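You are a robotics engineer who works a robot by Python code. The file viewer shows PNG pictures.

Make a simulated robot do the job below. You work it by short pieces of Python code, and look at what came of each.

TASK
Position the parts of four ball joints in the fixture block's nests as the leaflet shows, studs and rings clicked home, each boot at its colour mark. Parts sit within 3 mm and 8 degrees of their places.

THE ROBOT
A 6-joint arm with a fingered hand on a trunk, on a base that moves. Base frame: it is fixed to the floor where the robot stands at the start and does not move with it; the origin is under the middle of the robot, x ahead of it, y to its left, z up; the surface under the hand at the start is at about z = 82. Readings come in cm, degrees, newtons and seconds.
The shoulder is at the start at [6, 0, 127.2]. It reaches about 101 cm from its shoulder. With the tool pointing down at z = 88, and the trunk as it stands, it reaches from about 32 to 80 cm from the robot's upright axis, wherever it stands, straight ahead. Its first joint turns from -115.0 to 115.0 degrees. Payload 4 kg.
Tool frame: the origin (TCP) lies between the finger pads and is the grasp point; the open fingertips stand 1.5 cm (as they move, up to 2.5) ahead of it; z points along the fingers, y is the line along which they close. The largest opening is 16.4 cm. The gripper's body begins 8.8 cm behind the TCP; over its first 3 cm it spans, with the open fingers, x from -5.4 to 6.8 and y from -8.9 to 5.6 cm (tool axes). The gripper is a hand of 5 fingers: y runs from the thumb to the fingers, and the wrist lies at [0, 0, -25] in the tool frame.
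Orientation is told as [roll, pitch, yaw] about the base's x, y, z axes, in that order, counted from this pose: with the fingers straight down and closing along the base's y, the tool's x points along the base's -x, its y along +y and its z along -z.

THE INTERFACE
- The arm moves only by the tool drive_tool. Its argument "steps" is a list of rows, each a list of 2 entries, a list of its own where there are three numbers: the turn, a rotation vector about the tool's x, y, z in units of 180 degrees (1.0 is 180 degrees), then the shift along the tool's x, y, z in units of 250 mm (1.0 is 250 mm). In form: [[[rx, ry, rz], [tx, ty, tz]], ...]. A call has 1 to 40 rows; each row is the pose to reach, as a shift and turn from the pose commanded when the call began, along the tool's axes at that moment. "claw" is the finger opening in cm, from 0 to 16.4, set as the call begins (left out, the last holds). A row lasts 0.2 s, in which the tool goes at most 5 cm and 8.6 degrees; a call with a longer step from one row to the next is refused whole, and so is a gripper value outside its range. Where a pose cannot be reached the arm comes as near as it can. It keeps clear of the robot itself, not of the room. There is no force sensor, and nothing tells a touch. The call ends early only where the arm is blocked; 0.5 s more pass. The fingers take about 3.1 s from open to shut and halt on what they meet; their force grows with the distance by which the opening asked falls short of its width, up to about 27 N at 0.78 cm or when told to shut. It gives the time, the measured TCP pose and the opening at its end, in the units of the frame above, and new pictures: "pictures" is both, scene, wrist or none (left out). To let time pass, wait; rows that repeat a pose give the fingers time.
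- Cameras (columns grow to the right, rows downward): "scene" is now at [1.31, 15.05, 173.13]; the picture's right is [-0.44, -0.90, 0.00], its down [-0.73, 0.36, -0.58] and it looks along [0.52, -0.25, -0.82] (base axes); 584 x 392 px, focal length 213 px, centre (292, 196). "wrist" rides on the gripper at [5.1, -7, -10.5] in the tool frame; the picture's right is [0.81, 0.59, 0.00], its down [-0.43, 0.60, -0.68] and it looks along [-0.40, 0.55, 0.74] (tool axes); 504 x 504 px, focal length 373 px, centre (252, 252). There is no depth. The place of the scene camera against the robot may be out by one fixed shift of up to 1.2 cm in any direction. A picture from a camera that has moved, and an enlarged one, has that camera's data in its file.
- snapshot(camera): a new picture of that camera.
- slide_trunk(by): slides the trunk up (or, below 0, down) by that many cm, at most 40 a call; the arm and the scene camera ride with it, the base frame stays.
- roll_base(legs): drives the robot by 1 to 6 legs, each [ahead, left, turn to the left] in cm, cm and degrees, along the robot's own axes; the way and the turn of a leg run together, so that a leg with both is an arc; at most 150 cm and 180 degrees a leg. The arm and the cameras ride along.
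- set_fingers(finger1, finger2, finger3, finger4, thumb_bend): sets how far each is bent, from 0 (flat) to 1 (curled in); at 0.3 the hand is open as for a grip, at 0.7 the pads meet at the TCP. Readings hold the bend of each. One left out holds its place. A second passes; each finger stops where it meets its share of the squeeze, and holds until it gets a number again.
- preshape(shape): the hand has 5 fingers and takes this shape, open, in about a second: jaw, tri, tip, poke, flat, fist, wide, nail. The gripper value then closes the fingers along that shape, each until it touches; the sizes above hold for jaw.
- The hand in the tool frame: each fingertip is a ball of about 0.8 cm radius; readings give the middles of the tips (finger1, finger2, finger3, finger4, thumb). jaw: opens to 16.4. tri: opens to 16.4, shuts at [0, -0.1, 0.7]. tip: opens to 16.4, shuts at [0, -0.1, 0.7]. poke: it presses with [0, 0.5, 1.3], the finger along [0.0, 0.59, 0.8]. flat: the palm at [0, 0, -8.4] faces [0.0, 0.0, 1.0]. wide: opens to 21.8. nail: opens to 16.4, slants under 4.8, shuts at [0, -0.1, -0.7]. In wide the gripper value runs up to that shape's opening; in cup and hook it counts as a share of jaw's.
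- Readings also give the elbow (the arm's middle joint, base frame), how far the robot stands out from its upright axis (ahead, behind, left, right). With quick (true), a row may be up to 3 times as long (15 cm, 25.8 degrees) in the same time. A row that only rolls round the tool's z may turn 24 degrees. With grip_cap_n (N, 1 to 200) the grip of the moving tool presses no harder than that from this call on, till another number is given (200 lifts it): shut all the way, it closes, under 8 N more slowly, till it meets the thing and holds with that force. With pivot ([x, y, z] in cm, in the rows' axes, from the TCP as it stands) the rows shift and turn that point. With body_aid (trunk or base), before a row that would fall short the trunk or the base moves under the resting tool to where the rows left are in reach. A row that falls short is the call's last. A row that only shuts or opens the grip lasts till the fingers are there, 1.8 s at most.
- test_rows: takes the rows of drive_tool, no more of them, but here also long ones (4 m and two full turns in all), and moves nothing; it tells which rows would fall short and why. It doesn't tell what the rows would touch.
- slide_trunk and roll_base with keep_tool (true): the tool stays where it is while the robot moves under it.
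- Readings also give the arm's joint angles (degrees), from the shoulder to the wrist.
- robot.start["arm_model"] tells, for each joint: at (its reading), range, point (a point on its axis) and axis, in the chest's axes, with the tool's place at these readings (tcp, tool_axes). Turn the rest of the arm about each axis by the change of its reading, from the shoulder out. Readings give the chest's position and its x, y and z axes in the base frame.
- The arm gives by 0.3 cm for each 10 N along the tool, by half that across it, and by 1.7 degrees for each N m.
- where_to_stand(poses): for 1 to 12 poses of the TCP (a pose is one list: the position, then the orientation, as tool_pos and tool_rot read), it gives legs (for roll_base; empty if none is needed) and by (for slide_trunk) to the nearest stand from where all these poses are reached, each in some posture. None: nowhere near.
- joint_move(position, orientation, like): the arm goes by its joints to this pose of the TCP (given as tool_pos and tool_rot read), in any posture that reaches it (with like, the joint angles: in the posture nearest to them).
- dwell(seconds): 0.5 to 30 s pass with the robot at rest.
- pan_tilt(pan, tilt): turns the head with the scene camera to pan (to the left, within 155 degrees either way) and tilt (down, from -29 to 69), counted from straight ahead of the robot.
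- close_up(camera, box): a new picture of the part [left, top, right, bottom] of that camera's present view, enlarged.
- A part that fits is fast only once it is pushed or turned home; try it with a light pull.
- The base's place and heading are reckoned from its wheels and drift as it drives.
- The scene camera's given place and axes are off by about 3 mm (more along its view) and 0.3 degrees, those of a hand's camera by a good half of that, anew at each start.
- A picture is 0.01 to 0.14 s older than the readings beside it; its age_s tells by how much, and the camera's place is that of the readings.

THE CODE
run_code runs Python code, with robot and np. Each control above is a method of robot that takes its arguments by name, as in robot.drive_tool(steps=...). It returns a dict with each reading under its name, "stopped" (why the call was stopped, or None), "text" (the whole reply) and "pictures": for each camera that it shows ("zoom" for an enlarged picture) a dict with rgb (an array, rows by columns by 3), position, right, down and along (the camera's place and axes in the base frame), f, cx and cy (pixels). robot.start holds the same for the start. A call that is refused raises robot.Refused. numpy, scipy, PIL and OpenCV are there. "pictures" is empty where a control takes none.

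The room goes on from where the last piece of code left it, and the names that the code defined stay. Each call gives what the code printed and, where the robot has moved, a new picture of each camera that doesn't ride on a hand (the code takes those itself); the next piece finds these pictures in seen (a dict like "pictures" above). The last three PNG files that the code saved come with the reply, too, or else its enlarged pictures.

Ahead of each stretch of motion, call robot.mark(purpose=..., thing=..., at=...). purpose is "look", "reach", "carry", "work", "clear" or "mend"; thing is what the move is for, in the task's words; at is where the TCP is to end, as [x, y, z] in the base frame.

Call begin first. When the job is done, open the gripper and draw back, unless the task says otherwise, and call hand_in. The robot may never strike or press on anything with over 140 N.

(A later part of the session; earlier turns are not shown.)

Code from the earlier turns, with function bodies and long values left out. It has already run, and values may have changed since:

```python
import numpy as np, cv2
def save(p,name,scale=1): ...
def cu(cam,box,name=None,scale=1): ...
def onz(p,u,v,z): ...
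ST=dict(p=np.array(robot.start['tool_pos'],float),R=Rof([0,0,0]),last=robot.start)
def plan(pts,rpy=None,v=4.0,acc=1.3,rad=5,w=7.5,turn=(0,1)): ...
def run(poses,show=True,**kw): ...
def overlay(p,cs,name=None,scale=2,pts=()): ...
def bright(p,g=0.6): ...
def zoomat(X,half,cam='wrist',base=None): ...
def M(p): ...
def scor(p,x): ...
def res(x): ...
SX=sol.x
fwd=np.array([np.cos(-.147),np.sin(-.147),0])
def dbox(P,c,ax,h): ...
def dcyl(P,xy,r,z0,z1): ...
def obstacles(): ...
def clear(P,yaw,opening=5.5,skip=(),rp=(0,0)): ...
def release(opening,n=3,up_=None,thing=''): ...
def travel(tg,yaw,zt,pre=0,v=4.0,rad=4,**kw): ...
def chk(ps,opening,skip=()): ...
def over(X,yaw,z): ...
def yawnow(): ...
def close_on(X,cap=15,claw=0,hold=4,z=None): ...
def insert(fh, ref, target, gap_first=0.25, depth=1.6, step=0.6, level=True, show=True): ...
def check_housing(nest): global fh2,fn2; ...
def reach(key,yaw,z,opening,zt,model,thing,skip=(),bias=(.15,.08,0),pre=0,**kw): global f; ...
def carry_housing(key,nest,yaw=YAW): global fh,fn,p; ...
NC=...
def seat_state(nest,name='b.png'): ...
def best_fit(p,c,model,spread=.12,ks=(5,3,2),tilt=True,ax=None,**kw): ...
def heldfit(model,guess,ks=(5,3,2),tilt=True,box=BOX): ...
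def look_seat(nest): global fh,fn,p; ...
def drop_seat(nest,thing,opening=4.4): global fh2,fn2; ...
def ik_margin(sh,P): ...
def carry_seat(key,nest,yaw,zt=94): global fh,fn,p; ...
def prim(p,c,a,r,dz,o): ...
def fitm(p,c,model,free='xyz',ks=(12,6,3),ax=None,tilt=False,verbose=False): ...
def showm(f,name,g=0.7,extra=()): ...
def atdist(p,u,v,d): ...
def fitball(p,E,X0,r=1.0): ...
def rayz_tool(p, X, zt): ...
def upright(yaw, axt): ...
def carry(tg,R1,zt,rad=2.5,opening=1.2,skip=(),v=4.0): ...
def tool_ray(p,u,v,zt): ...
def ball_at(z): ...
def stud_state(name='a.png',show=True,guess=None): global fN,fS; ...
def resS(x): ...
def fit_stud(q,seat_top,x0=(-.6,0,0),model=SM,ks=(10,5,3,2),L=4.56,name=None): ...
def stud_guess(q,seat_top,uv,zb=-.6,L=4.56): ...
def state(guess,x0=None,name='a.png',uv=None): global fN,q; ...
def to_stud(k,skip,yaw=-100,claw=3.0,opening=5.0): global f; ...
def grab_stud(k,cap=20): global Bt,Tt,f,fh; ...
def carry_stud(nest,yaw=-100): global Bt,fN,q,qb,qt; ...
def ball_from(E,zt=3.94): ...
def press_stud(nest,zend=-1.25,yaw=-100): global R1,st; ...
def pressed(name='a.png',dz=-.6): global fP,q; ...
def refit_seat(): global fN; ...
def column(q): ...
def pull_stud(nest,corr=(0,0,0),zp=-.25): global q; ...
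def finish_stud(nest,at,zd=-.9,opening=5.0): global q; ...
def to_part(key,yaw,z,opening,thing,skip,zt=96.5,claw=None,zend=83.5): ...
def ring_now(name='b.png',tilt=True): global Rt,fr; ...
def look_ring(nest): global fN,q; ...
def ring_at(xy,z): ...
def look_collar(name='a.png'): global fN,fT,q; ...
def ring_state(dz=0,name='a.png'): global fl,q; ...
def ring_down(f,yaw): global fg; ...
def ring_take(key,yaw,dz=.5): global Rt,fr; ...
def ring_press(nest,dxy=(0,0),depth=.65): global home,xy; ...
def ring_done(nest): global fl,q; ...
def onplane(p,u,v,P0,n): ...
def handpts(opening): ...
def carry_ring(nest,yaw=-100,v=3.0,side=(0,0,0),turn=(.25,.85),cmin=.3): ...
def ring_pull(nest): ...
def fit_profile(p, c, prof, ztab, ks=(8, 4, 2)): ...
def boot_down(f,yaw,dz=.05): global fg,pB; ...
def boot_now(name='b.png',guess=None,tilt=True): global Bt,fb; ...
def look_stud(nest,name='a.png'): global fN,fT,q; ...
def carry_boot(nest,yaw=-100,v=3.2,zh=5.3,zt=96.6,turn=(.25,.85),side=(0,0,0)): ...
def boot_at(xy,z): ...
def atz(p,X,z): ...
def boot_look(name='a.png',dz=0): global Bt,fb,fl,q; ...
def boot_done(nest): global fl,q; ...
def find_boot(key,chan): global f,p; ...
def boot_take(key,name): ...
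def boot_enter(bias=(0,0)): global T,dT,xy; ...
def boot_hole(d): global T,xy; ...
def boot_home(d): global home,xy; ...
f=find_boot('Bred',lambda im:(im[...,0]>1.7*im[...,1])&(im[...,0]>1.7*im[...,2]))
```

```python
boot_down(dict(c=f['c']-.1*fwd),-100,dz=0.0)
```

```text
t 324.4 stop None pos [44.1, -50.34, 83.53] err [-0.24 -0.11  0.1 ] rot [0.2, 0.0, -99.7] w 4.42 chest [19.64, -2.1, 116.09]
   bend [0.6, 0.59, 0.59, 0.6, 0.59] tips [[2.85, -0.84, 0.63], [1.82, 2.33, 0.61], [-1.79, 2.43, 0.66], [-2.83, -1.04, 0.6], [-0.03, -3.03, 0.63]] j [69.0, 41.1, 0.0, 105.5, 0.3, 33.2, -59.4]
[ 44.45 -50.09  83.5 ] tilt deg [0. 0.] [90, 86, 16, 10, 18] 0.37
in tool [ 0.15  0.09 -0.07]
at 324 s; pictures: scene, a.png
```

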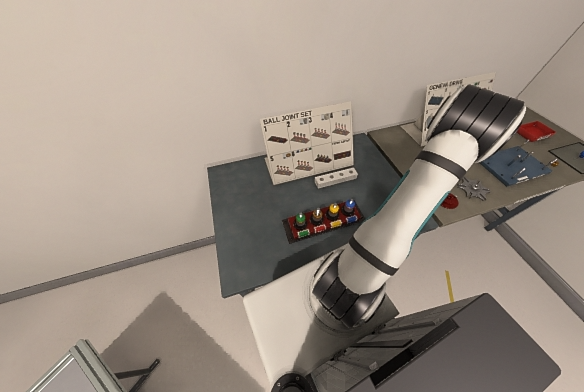

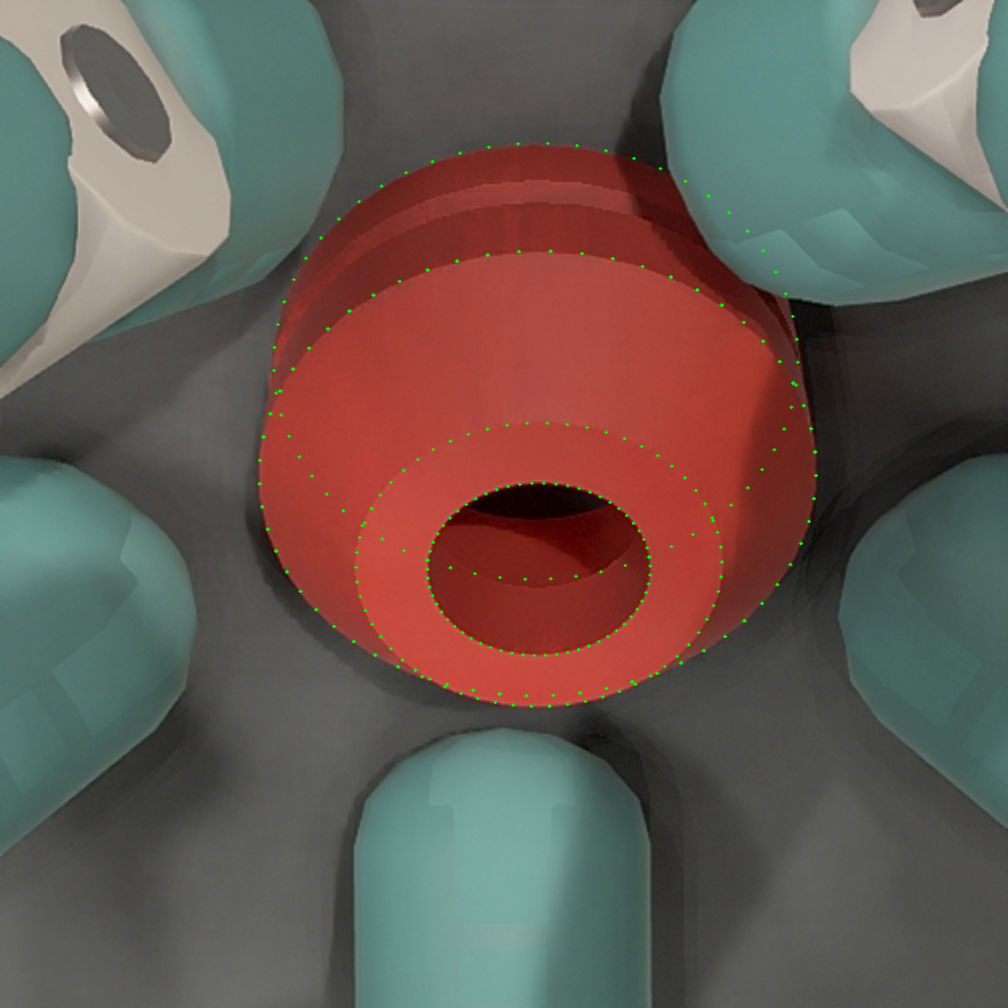

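```python
boot_take('Bred','red boot')
```

```text
t 325.7 stop None pos [44.1, -50.35, 83.54] err [-0.24 -0.12  0.11] rot [0.2, 0.0, -99.7] w 2.94 chest [19.65, -2.11, 116.09]
   bend [0.63, 0.63, 0.64, 0.63, 0.63] tips [[2.18, -0.62, 0.6], [1.32, 1.8, 0.67], [-1.32, 1.67, 0.62], [-2.12, -0.68, 0.59], [0.0, -2.32, 0.67]] j [69.0, 41.1, 0.0, 105.5, 0.2, 33.1, -59.4]
[ 44.48 -50.32  83.49] tilt deg [-0.41  0.36] [90, 89, 12, 9] 0.39
boot in tool [-0.06  0.16 -0.06]
t 327.2 stop None pos [44.37, -50.23, 85.67] err [ 0.03 -0.    0.24] rot [0.2, -0.1, -99.7] w 2.94 chest [19.64, -2.1, 116.09]
   bend [0.63, 0.63, 0.63, 0.63, 0.63] tips [[2.18, -0.62, 0.6], [1.26, 1.94, 0.69], [-1.32, 1.67, 0.62], [-2.12, -0.68, 0.59], [0.0, -2.23, 0.74]] j [68.9, 38.6, 0.0, 106.0, 0.2, 35.1, -59.3]
[ 44.5  -50.33  85.49] tilt deg [-0.25  0.27] [90, 87, 13, 9] 0.37
boot in tool [-0.07  0.17 -0.06]
at 327 s; pictures: scene, a.png, b.png
```

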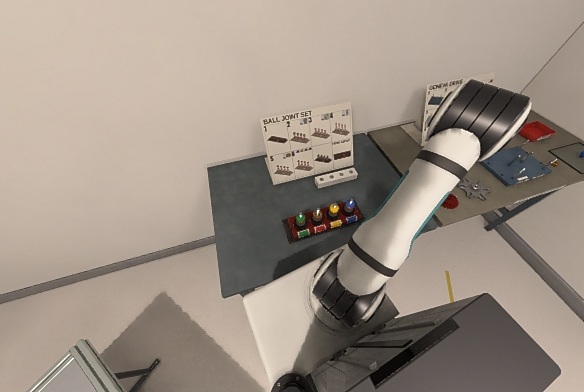

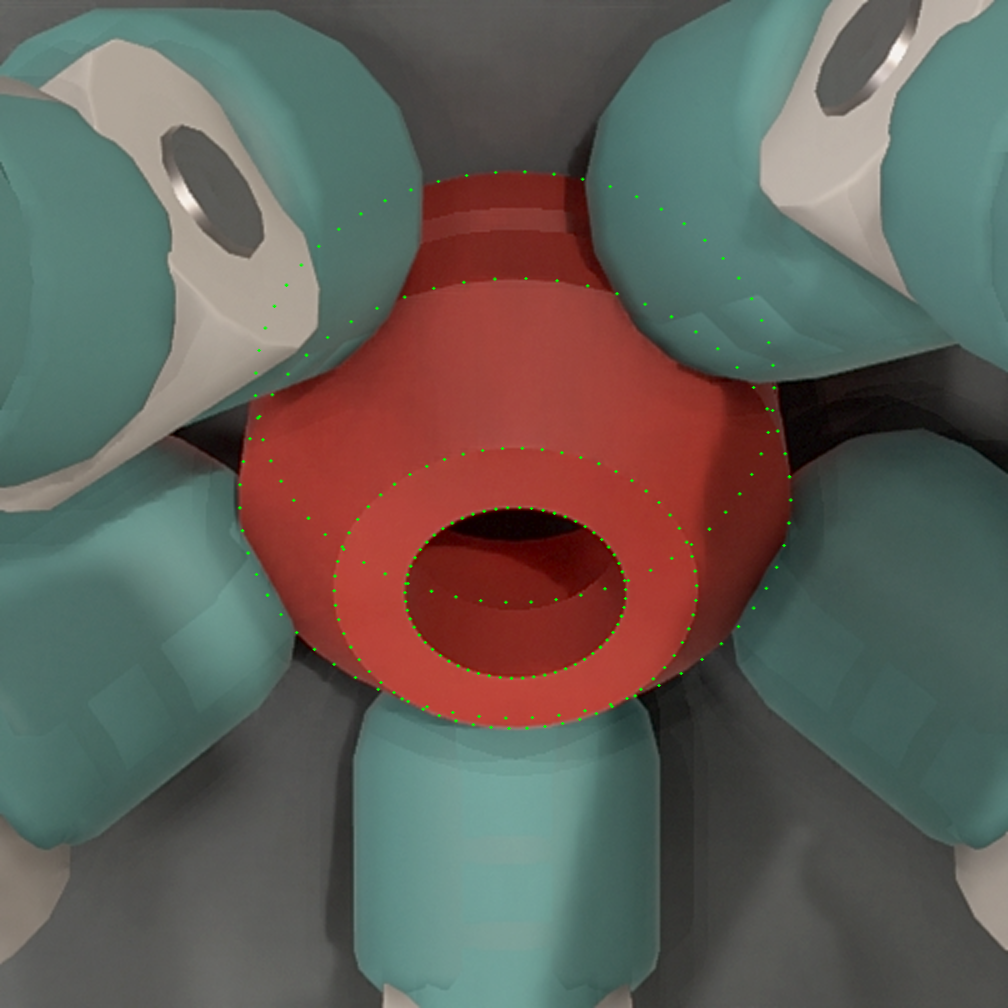

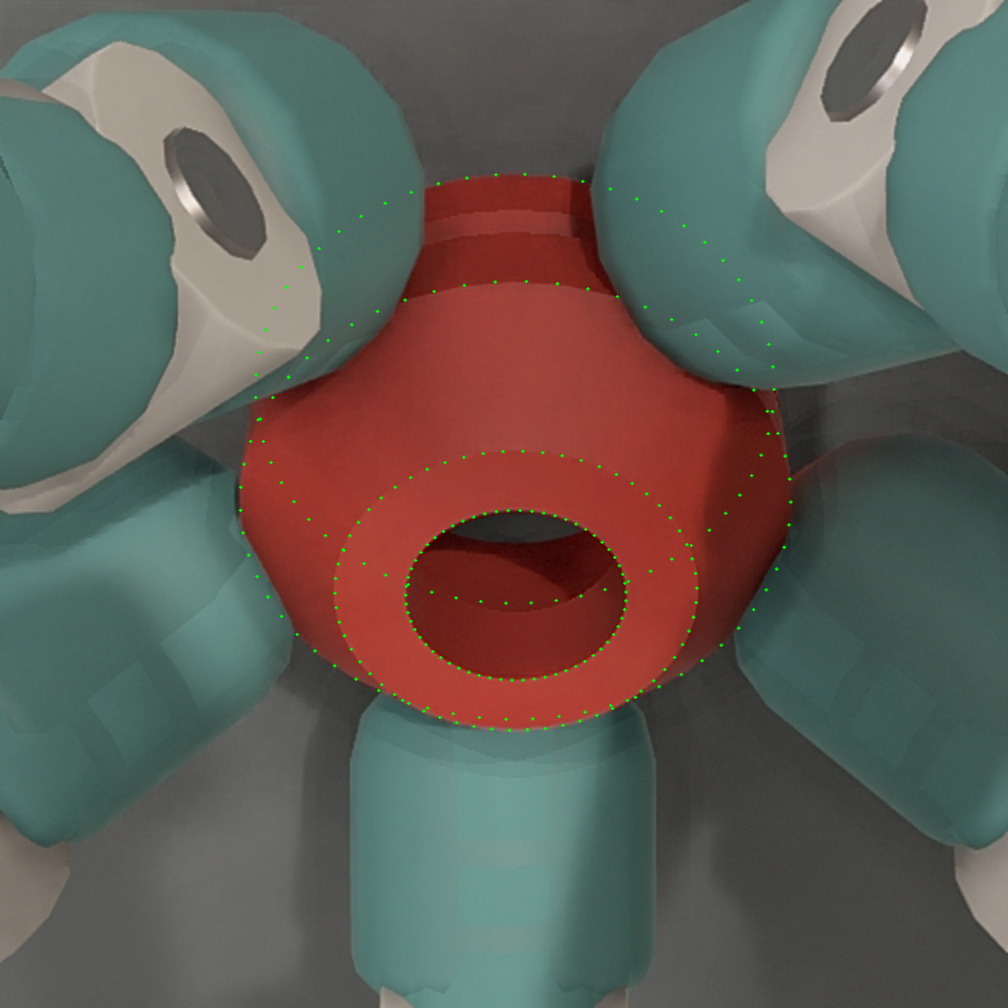

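```python
NC['red']=np.array([55.6,-15.14,86.42])
carry_boot('red',zh=5.2,zt=96.6,side=np.array([1.0,3.0,0]))
```

```text
clearance (2.79, 'stud blue row 11/19') | every row is in reach
t 332.0 stop None pos [55.13, -14.99, 98.4] err [-0.31  0.05  0.07] rot [0.2, -0.2, -99.9] w 2.93 chest [19.49, -1.83, 116.2]
   bend [0.63, 0.63, 0.64, 0.64, 0.63] tips [[2.21, -0.67, 0.68], [1.27, 1.76, 0.68], [-1.33, 1.68, 0.79], [-2.05, -0.75, 0.59], [-0.03, -2.19, 0.62]] j [23.8, -1.3, 0.0, 140.8, -0.2, 40.3, -13.8]
[ 55.61 -15.12  98.39] tilt deg [0.1  0.68] [89, 86, 12, 9] 0.37
boot in tool [-0.05  0.18 -0.06]
[ 55.56 -15.15  86.38] tilt deg [0. 0.] [40, 30] 0.17
[ 55.58 -15.19  89.76] tilt deg [0. 0.] [37, 34] 0.24
[ 55.66 -15.2   93.16] tilt deg [0. 0.] [53, 6] 0.54
ring - nest [ 0.03 -0.04  3.38] stud top - nest [ 0.11 -0.05  6.78] stud top - boot [ 0.05 -0.08 -5.23]
at 332 s; pictures: scene, b.png, c.png, a.png
```

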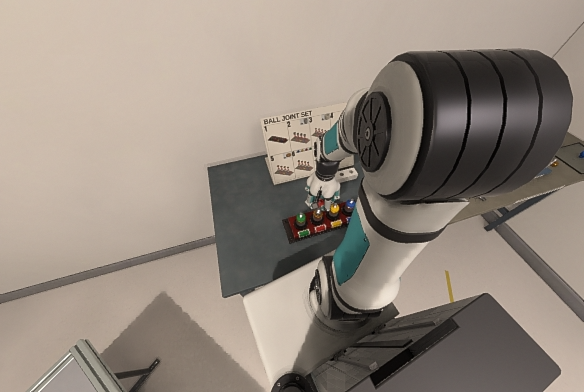

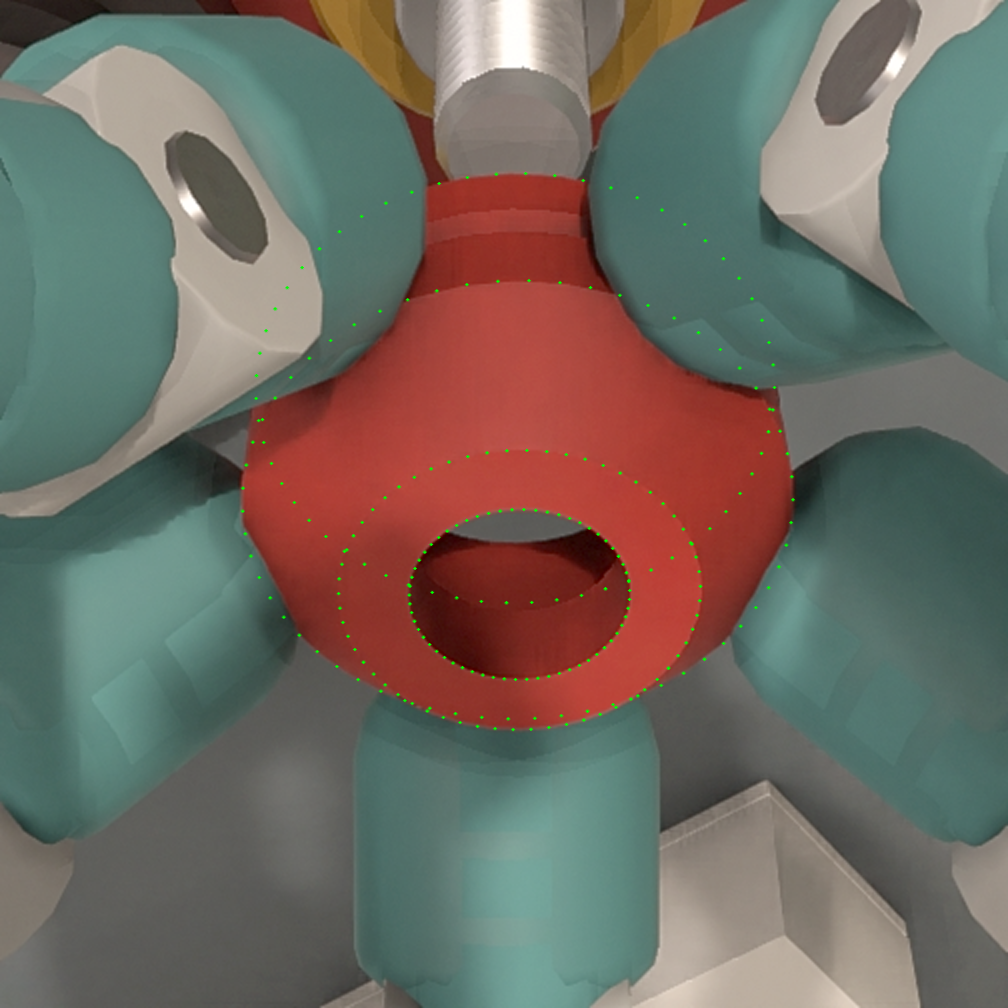

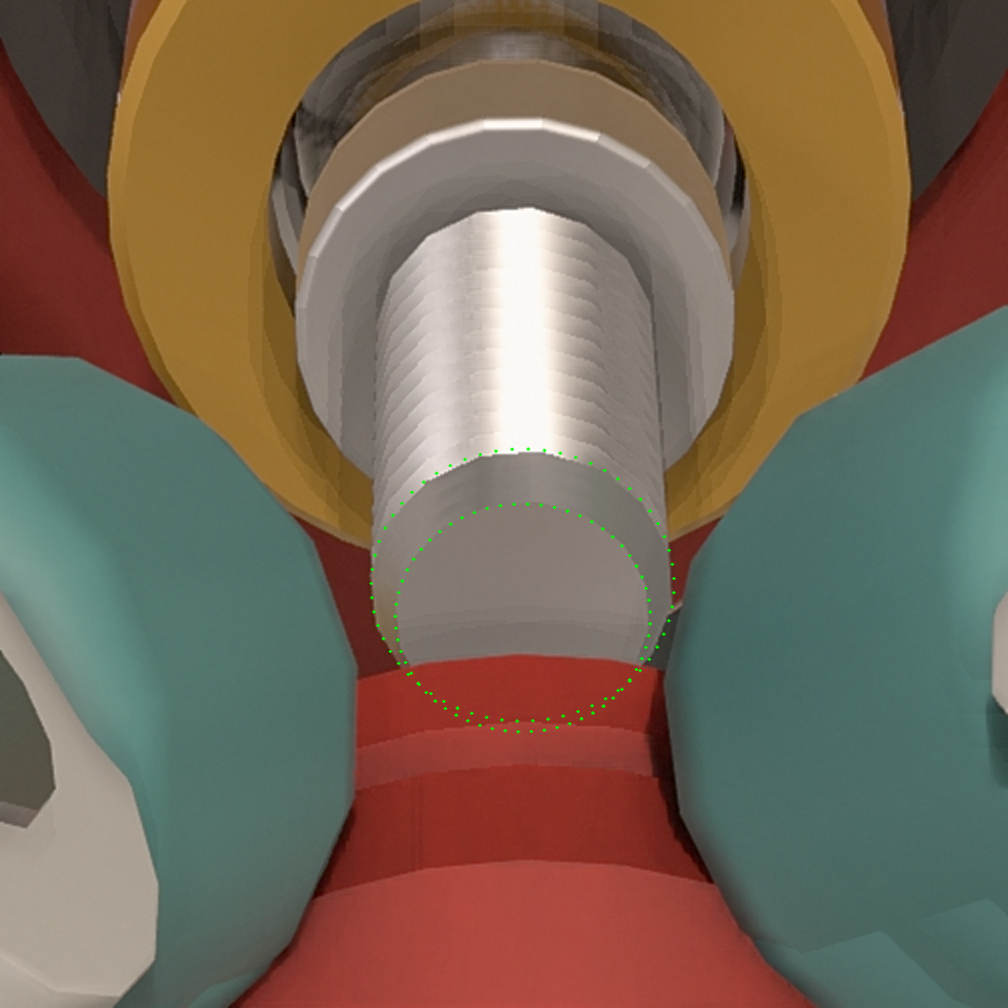

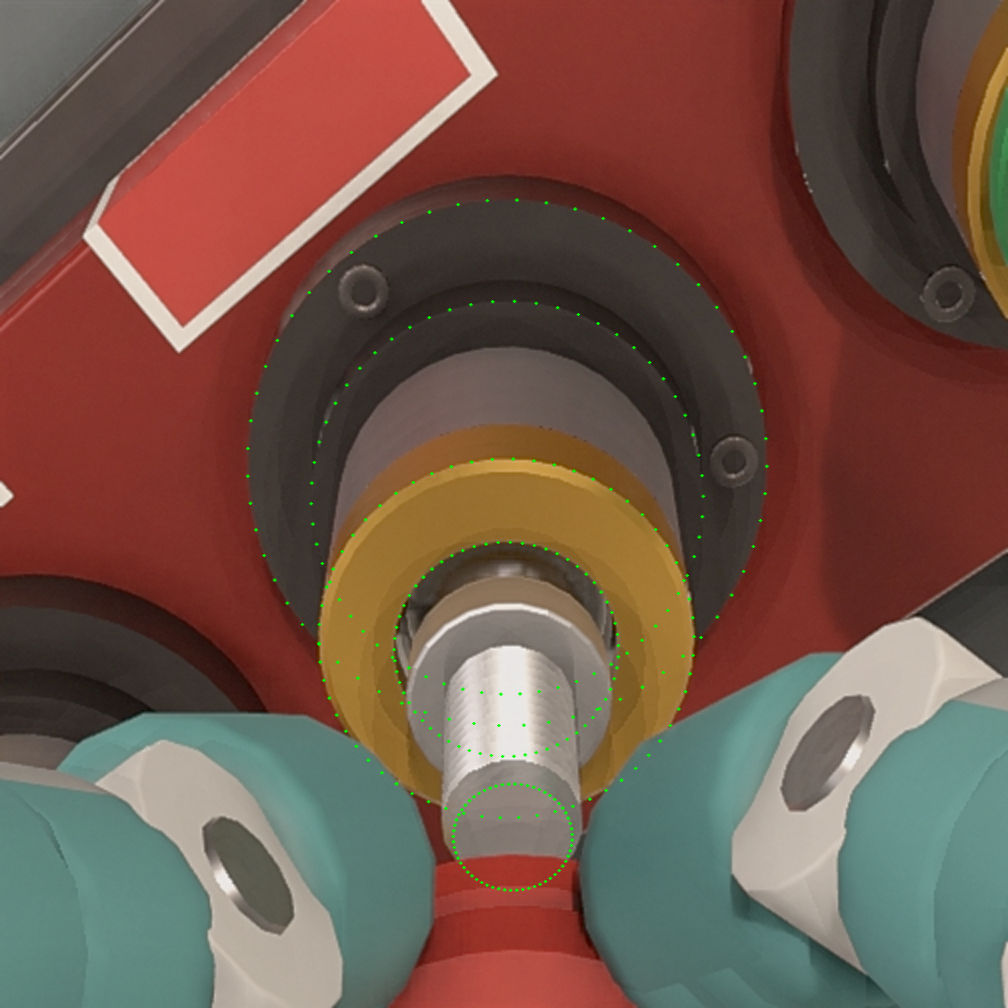

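```python
boot_enter((-.02,0.02))
```

```text
dT [ 0.13 -0.08  6.71]
t 333.6 stop None pos [55.31, -15.1, 94.0] err [-0.19  0.02 -0.03] rot [0.2, -0.3, -99.8] w 2.79 chest [19.51, -1.83, 116.2]
   bend [0.63, 0.63, 0.63, 0.63, 0.63] tips [[2.21, -0.67, 0.68], [1.25, 1.79, 0.72], [-1.33, 1.68, 0.79], [-2.14, -0.73, 0.6], [-0.06, -2.3, 0.69]] j [23.8, 5.5, 0.0, 141.7, -0.3, 32.4, -13.7]
[ 55.54 -15.22  86.44] tilt deg [0. 0.] [40, 30] 0.2
[ 55.64 -15.2   94.08] tilt deg [-0.26  0.89] [90, 80, 6, 7] 0.35
boot in tool [-0.05  0.15 -0.05] was [-0.05  0.18 -0.06] | stud top - boot [ 0.03 -0.09 -0.93] | boot above home [0.1  0.02 2.32]
at 334 s; pictures: scene, c.png, a.png
```

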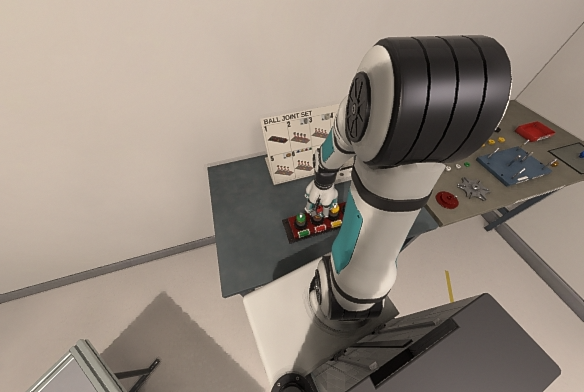

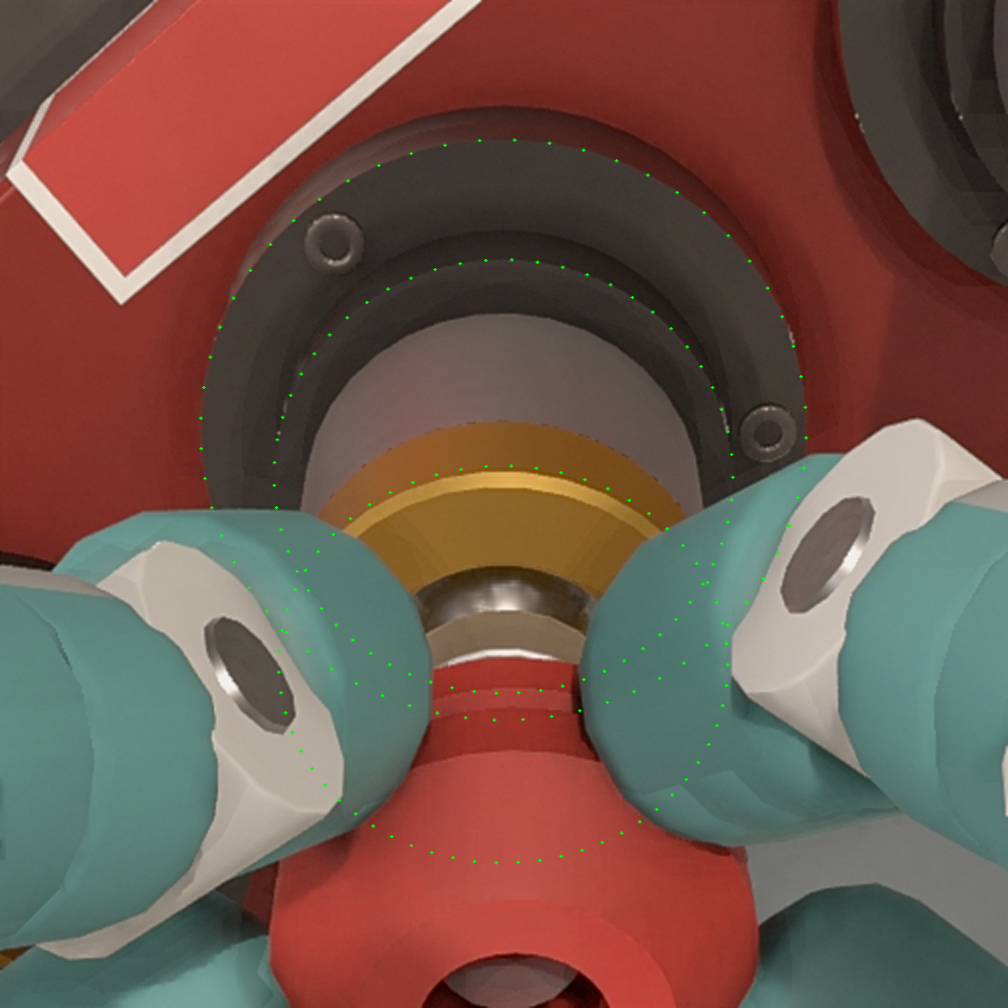

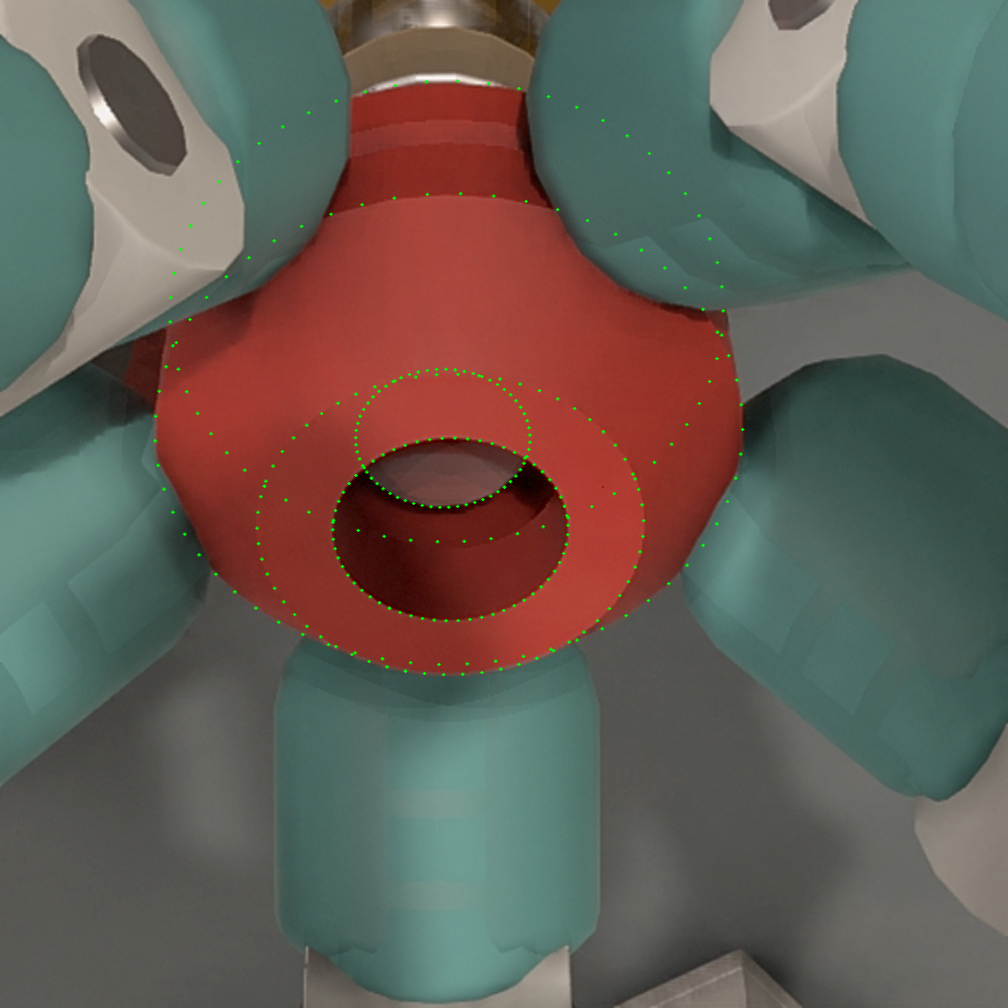

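```python
boot_hole([.01,-.05])
```

```text
t 335.0 stop None pos [55.24, -15.11, 93.32] err [-0.27  0.06  0.02] rot [0.2, -0.3, -99.8] w 2.98 chest [19.51, -1.83, 116.2]
   bend [0.63, 0.63, 0.64, 0.64, 0.62] tips [[2.19, -0.77, 0.72], [1.3, 1.82, 0.64], [-1.32, 1.7, 0.61], [-2.14, -0.73, 0.6], [-0.01, -2.2, 0.6]] j [24.0, 6.7, 0.0, 142.0, -0.3, 31.0, -13.9]
[ 55.68 -15.2   86.46] tilt deg [0. 0.] [40, 31] 0.27
[ 55.67 -15.26  93.39] tilt deg [0.19 1.3 ] [90, 81, 8, 9] 0.35
boot in tool [-0.06  0.18 -0.09] was [-0.05  0.18 -0.06] | stud top - boot [ 0.14 -0.02 -0.22] | boot above home [-0.   -0.06  1.61]
at 335 s; pictures: scene, c.png, a.png
```

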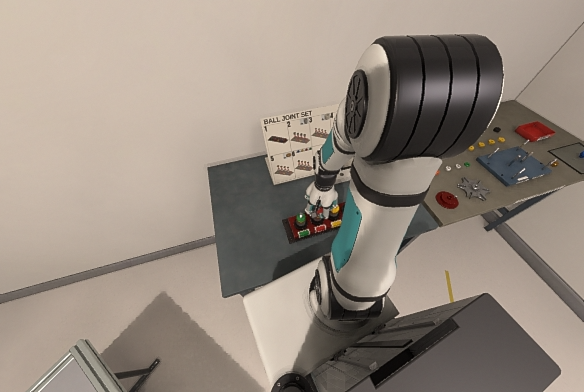

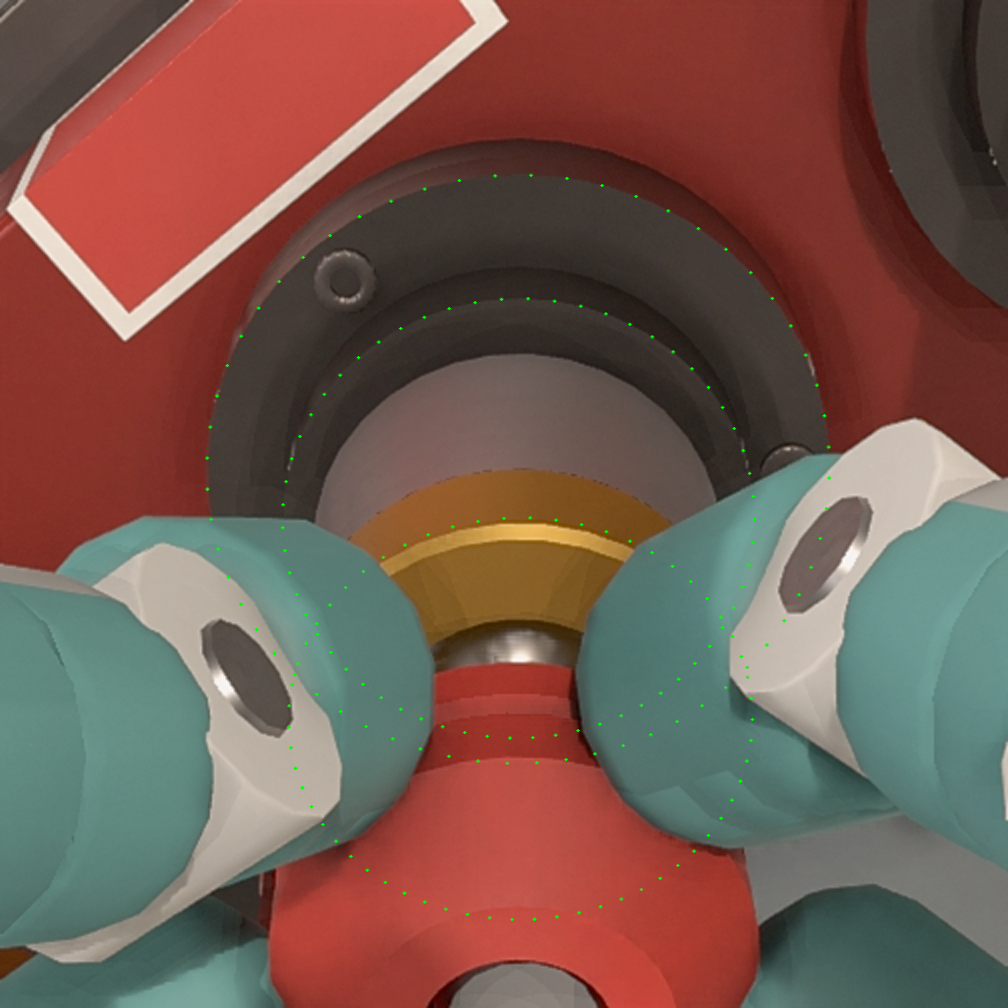

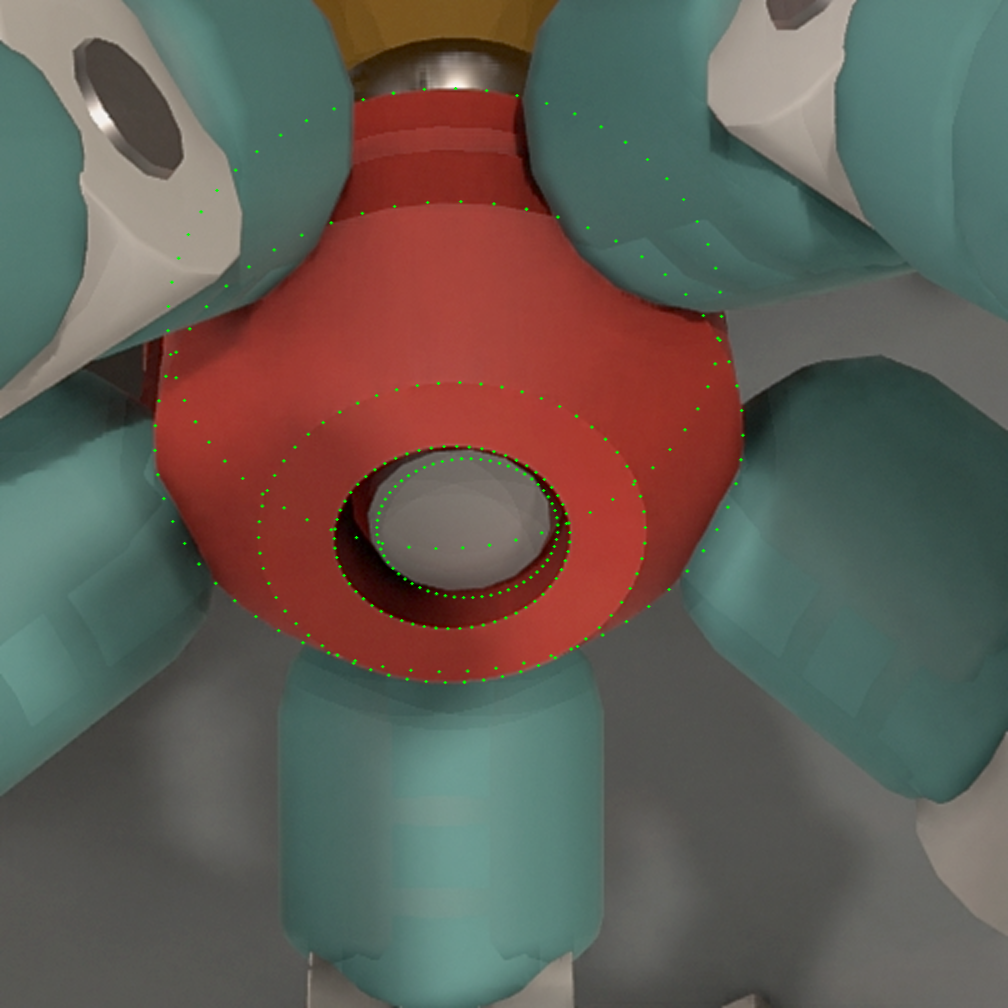

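```python
boot_home([.04,.02])
```

```text
t 336.7 stop None pos [55.29, -15.29, 91.54] err [-0.26 -0.14 -0.04] rot [0.2, -0.3, -99.8] w 2.81 chest [19.5, -1.84, 116.2]
   bend [0.63, 0.63, 0.63, 0.64, 0.63] tips [[2.19, -0.77, 0.72], [1.3, 1.82, 0.64], [-1.3, 1.72, 0.72], [-2.14, -0.73, 0.6], [0.0, -2.27, 0.73]] j [23.9, 9.8, 0.0, 141.9, -0.3, 28.0, -13.8]
[ 55.59 -15.16  86.45] tilt deg [0. 0.] [36, 29] 0.23
[ 55.7  -15.25  91.65] tilt deg [-0.16  0.98] [62, 73, 9, 9] 0.42
boot in tool [-0.07  0.17 -0.07] was [-0.05  0.18 -0.06] | stud top - boot [0.02 0.01 1.51] | boot above home [ 0.11 -0.09 -0.12]
at 337 s; pictures: scene, c.png, a.png
```

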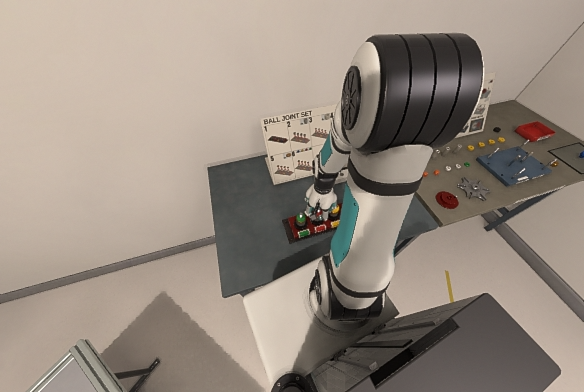

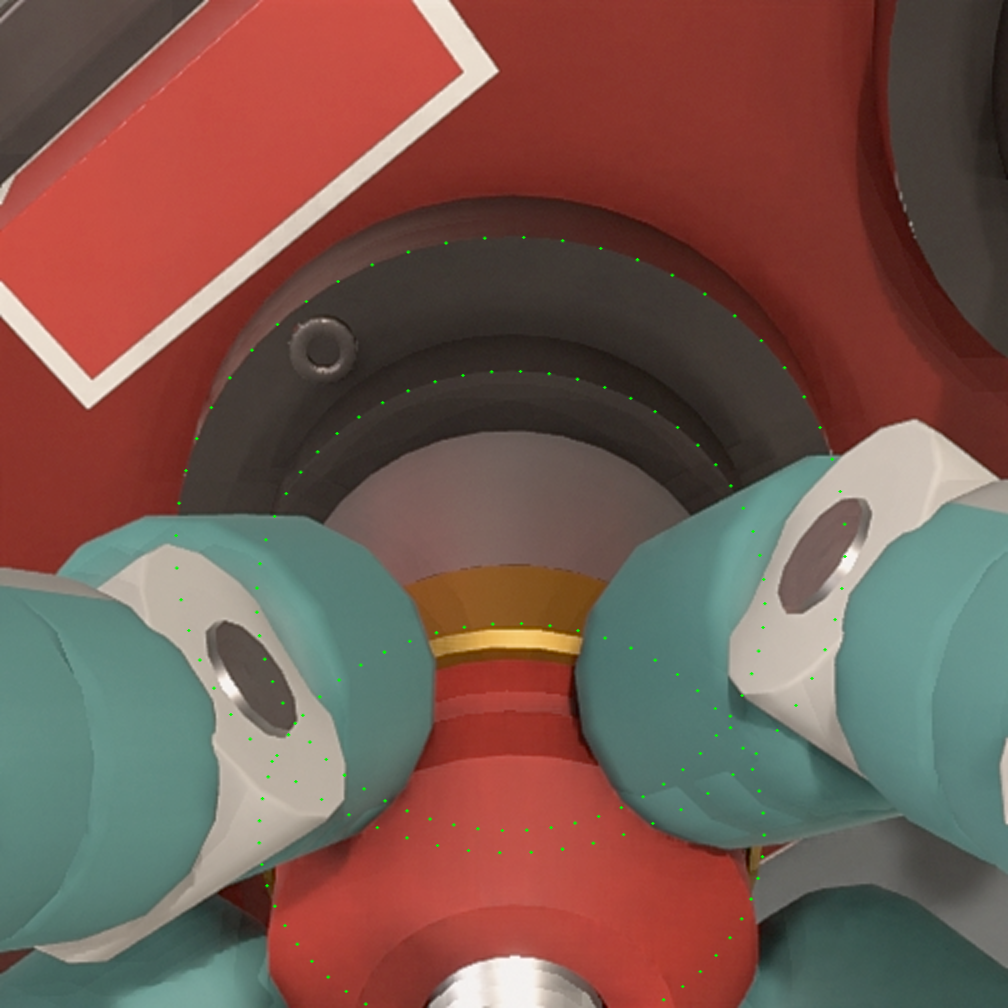

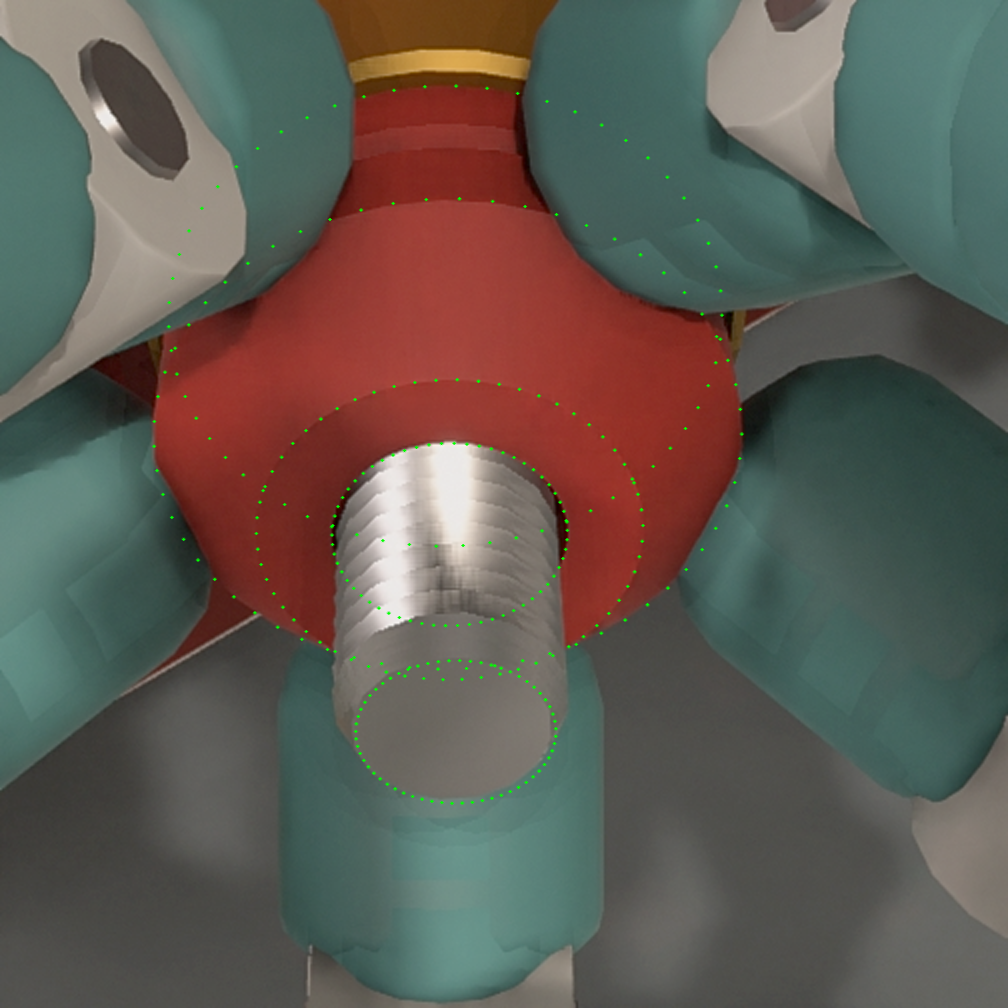

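```python
boot_done('red')
```

```text
[ 55.57 -15.18  86.48] tilt deg [0. 0.] [19, 24] 0.25
[ 55.63 -15.23  91.72] tilt deg [ 1.29 -1.5 ] [62, 65, 0, 11, 16] 0.44
boot off its place [ 0.06 -0.05 -0.08]
at 338 s; pictures: scene, a.png
```

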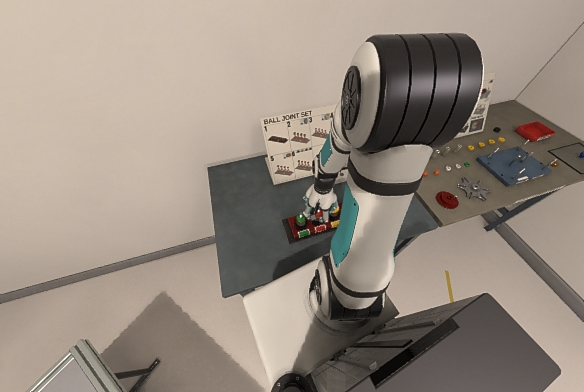

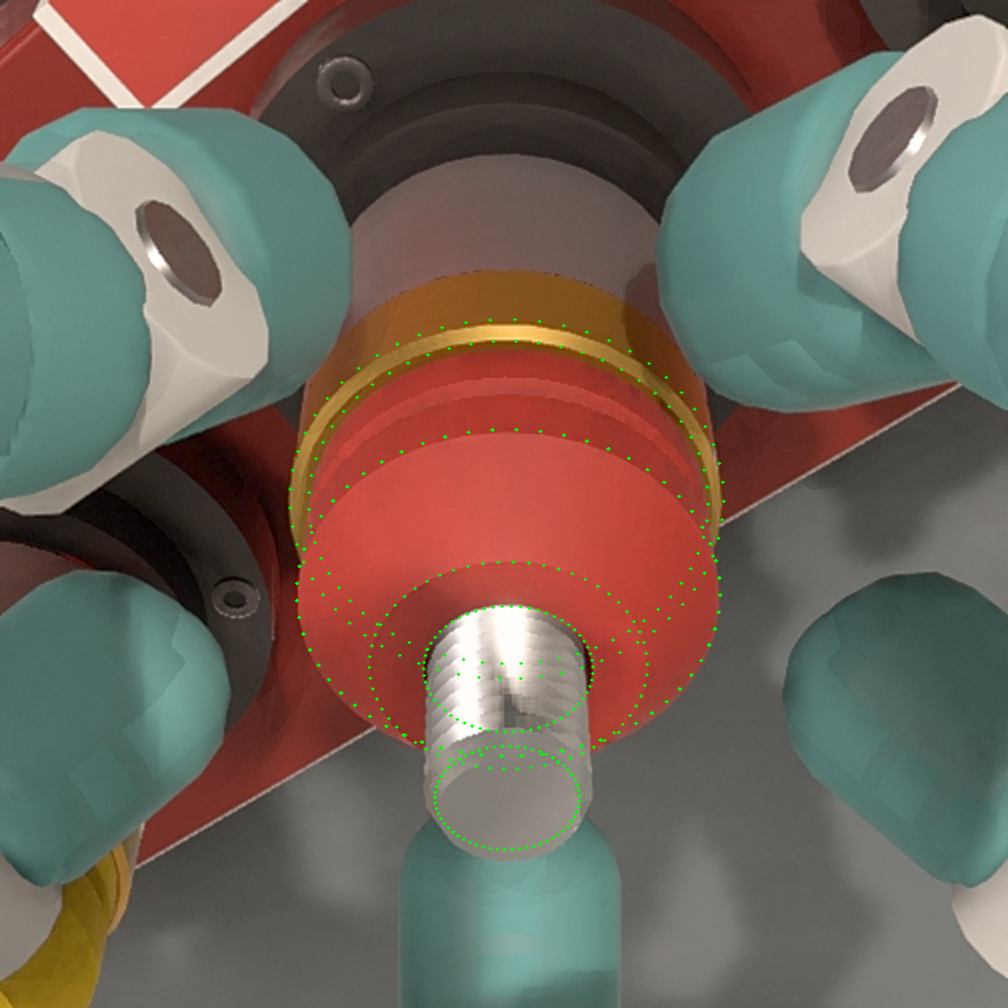

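```python
a=ST['p'];tg=np.array([51,-46,108.])
robot.mark(purpose='clear',thing='hand clear of the finished ball joints',at=list(map(float,tg)))
ps=plan([[a[0],a[1],97.5],[a[0]+.5,a[1]-8,102],tg],[0,0,-100],v=4,acc=1.0,rad=3)
c,t=chk(ps,5.0,skip=['stud red','nest red']);assert c>.5 and 'every' in t
run(ps)
sp=robot.snapshot(camera='scene')['pictures']['scene']
save(bright(zoomat(NC['red']/2+NC['yellow']/2+[0,0,1],32,'scene',sp),.8),'a.png',2)
save(bright(cu('scene',[250,95,370,190]),.9),'b.png',2)
```

```text
clearance (1.04, 'nest green row 0/13') | every row is in reach
t 341.7 stop None pos [50.7, -45.94, 108.23] err [-0.3   0.06  0.23] rot [0.2, -0.3, -99.8] w 4.82 chest [19.54, -2.11, 116.11]
   bend [0.58, 0.58, 0.58, 0.58, 0.58] tips [[3.15, -0.99, 0.72], [1.89, 2.68, 0.69], [-1.89, 2.72, 0.66], [-3.1, -1.02, 0.74], [-0.02, -3.25, 0.62]] j [60.2, 15.3, 0.0, 103.2, 0.1, 61.1, -50.4]
at 342 s; pictures: scene, a.png, b.png
```

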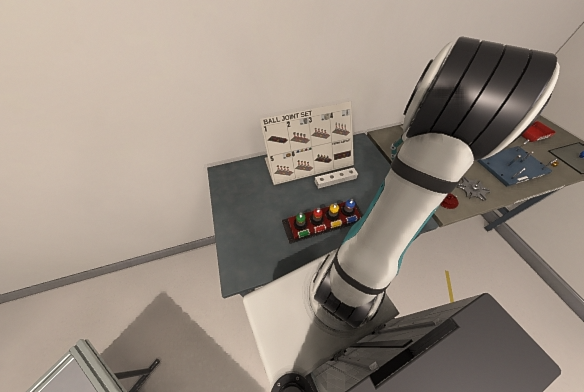

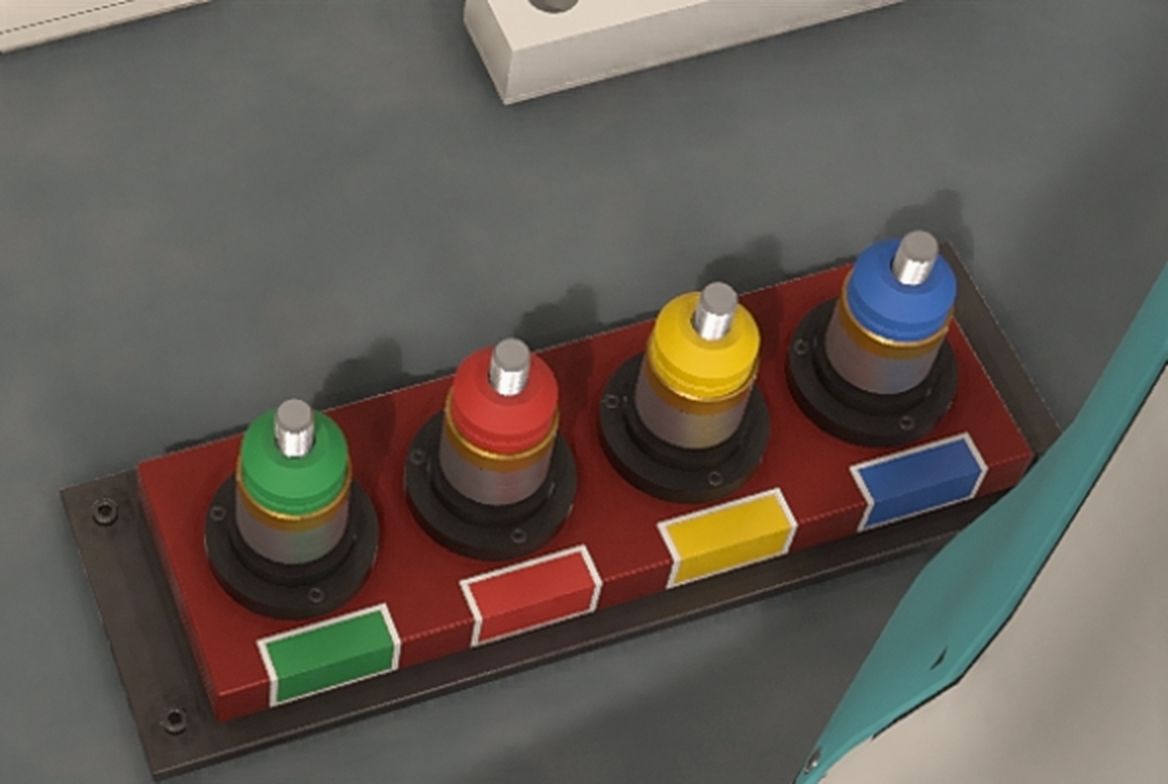

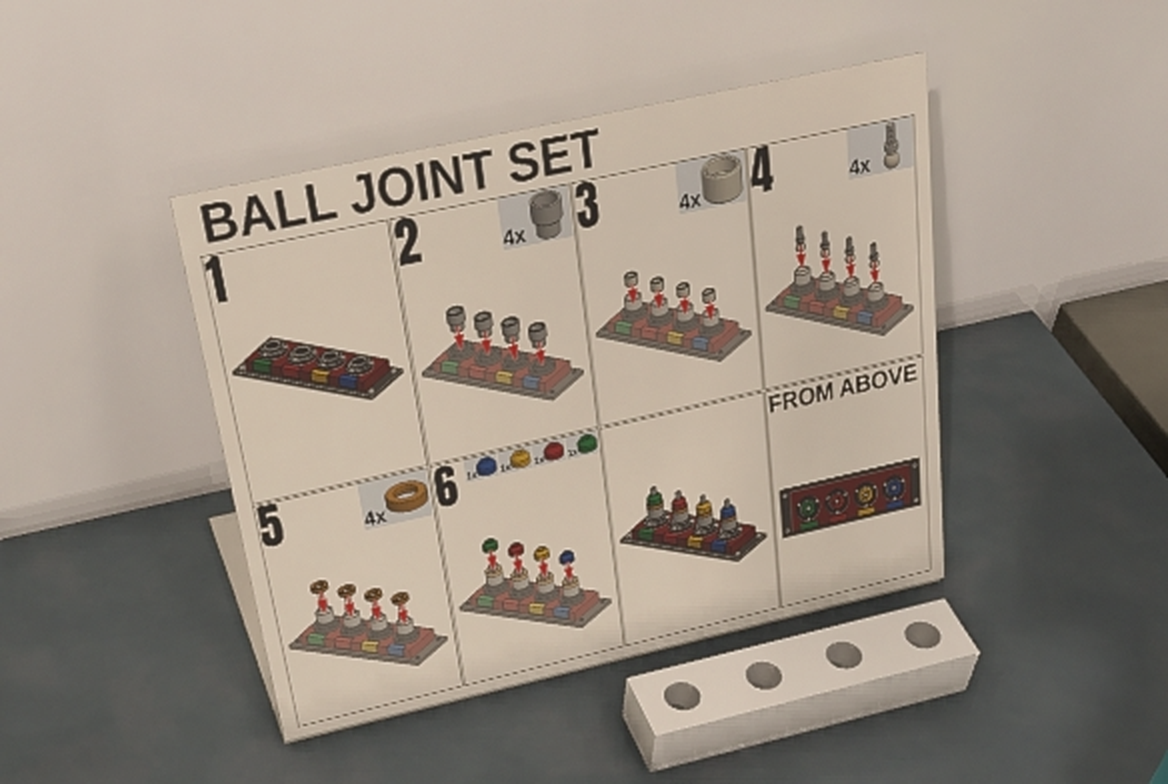

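```python
cs=[]
for nm in ('green','red','yellow','blue'):
    z=scor(zoomat(NC[nm]+[0,0,3],11,'scene',sp),SX)
    tip=dict(green=(294,413),red=(511,352),yellow=(719,297),blue=(919,245))[nm]
    if nm=='green': Z=scor(zoomat(NC['red']/2+NC['yellow']/2+[0,0,1],32,'scene',sp),SX)
    T=onz(Z,tip[0]/2,tip[1]/2,NC[nm][2]+6.71); cs.append(T-NC[nm]-[0,0,6.71])
    print(nm,'tip - nest',cs[-1])
off=np.mean(cs,0);print('spread',np.round(np.array(cs)-off,2))
C=[]
for nm in NC:
    c=NC[nm]+off; C+=[(c+[0,0,-.714],2.849),(c+[0,0,3.3],1.8),(c+[0,0,5.25],1.05),(c+[0,0,6.71],.5)]
overlay(bright(Z,.8),C,'a.png');
```

```text
green tip - nest [-0.06  0.38 -0.  ]
red tip - nest [ 0.03  0.24 -0.  ]
yellow tip - nest [-0.06  0.33 -0.  ]
blue tip - nest [-0.15  0.42 -0.  ]
spread [[ 0.    0.04  0.  ]
 [ 0.09 -0.1   0.  ]
 [-0.   -0.02  0.  ]
 [-0.09  0.08  0.  ]]
at 342 s; pictures: a.png
```

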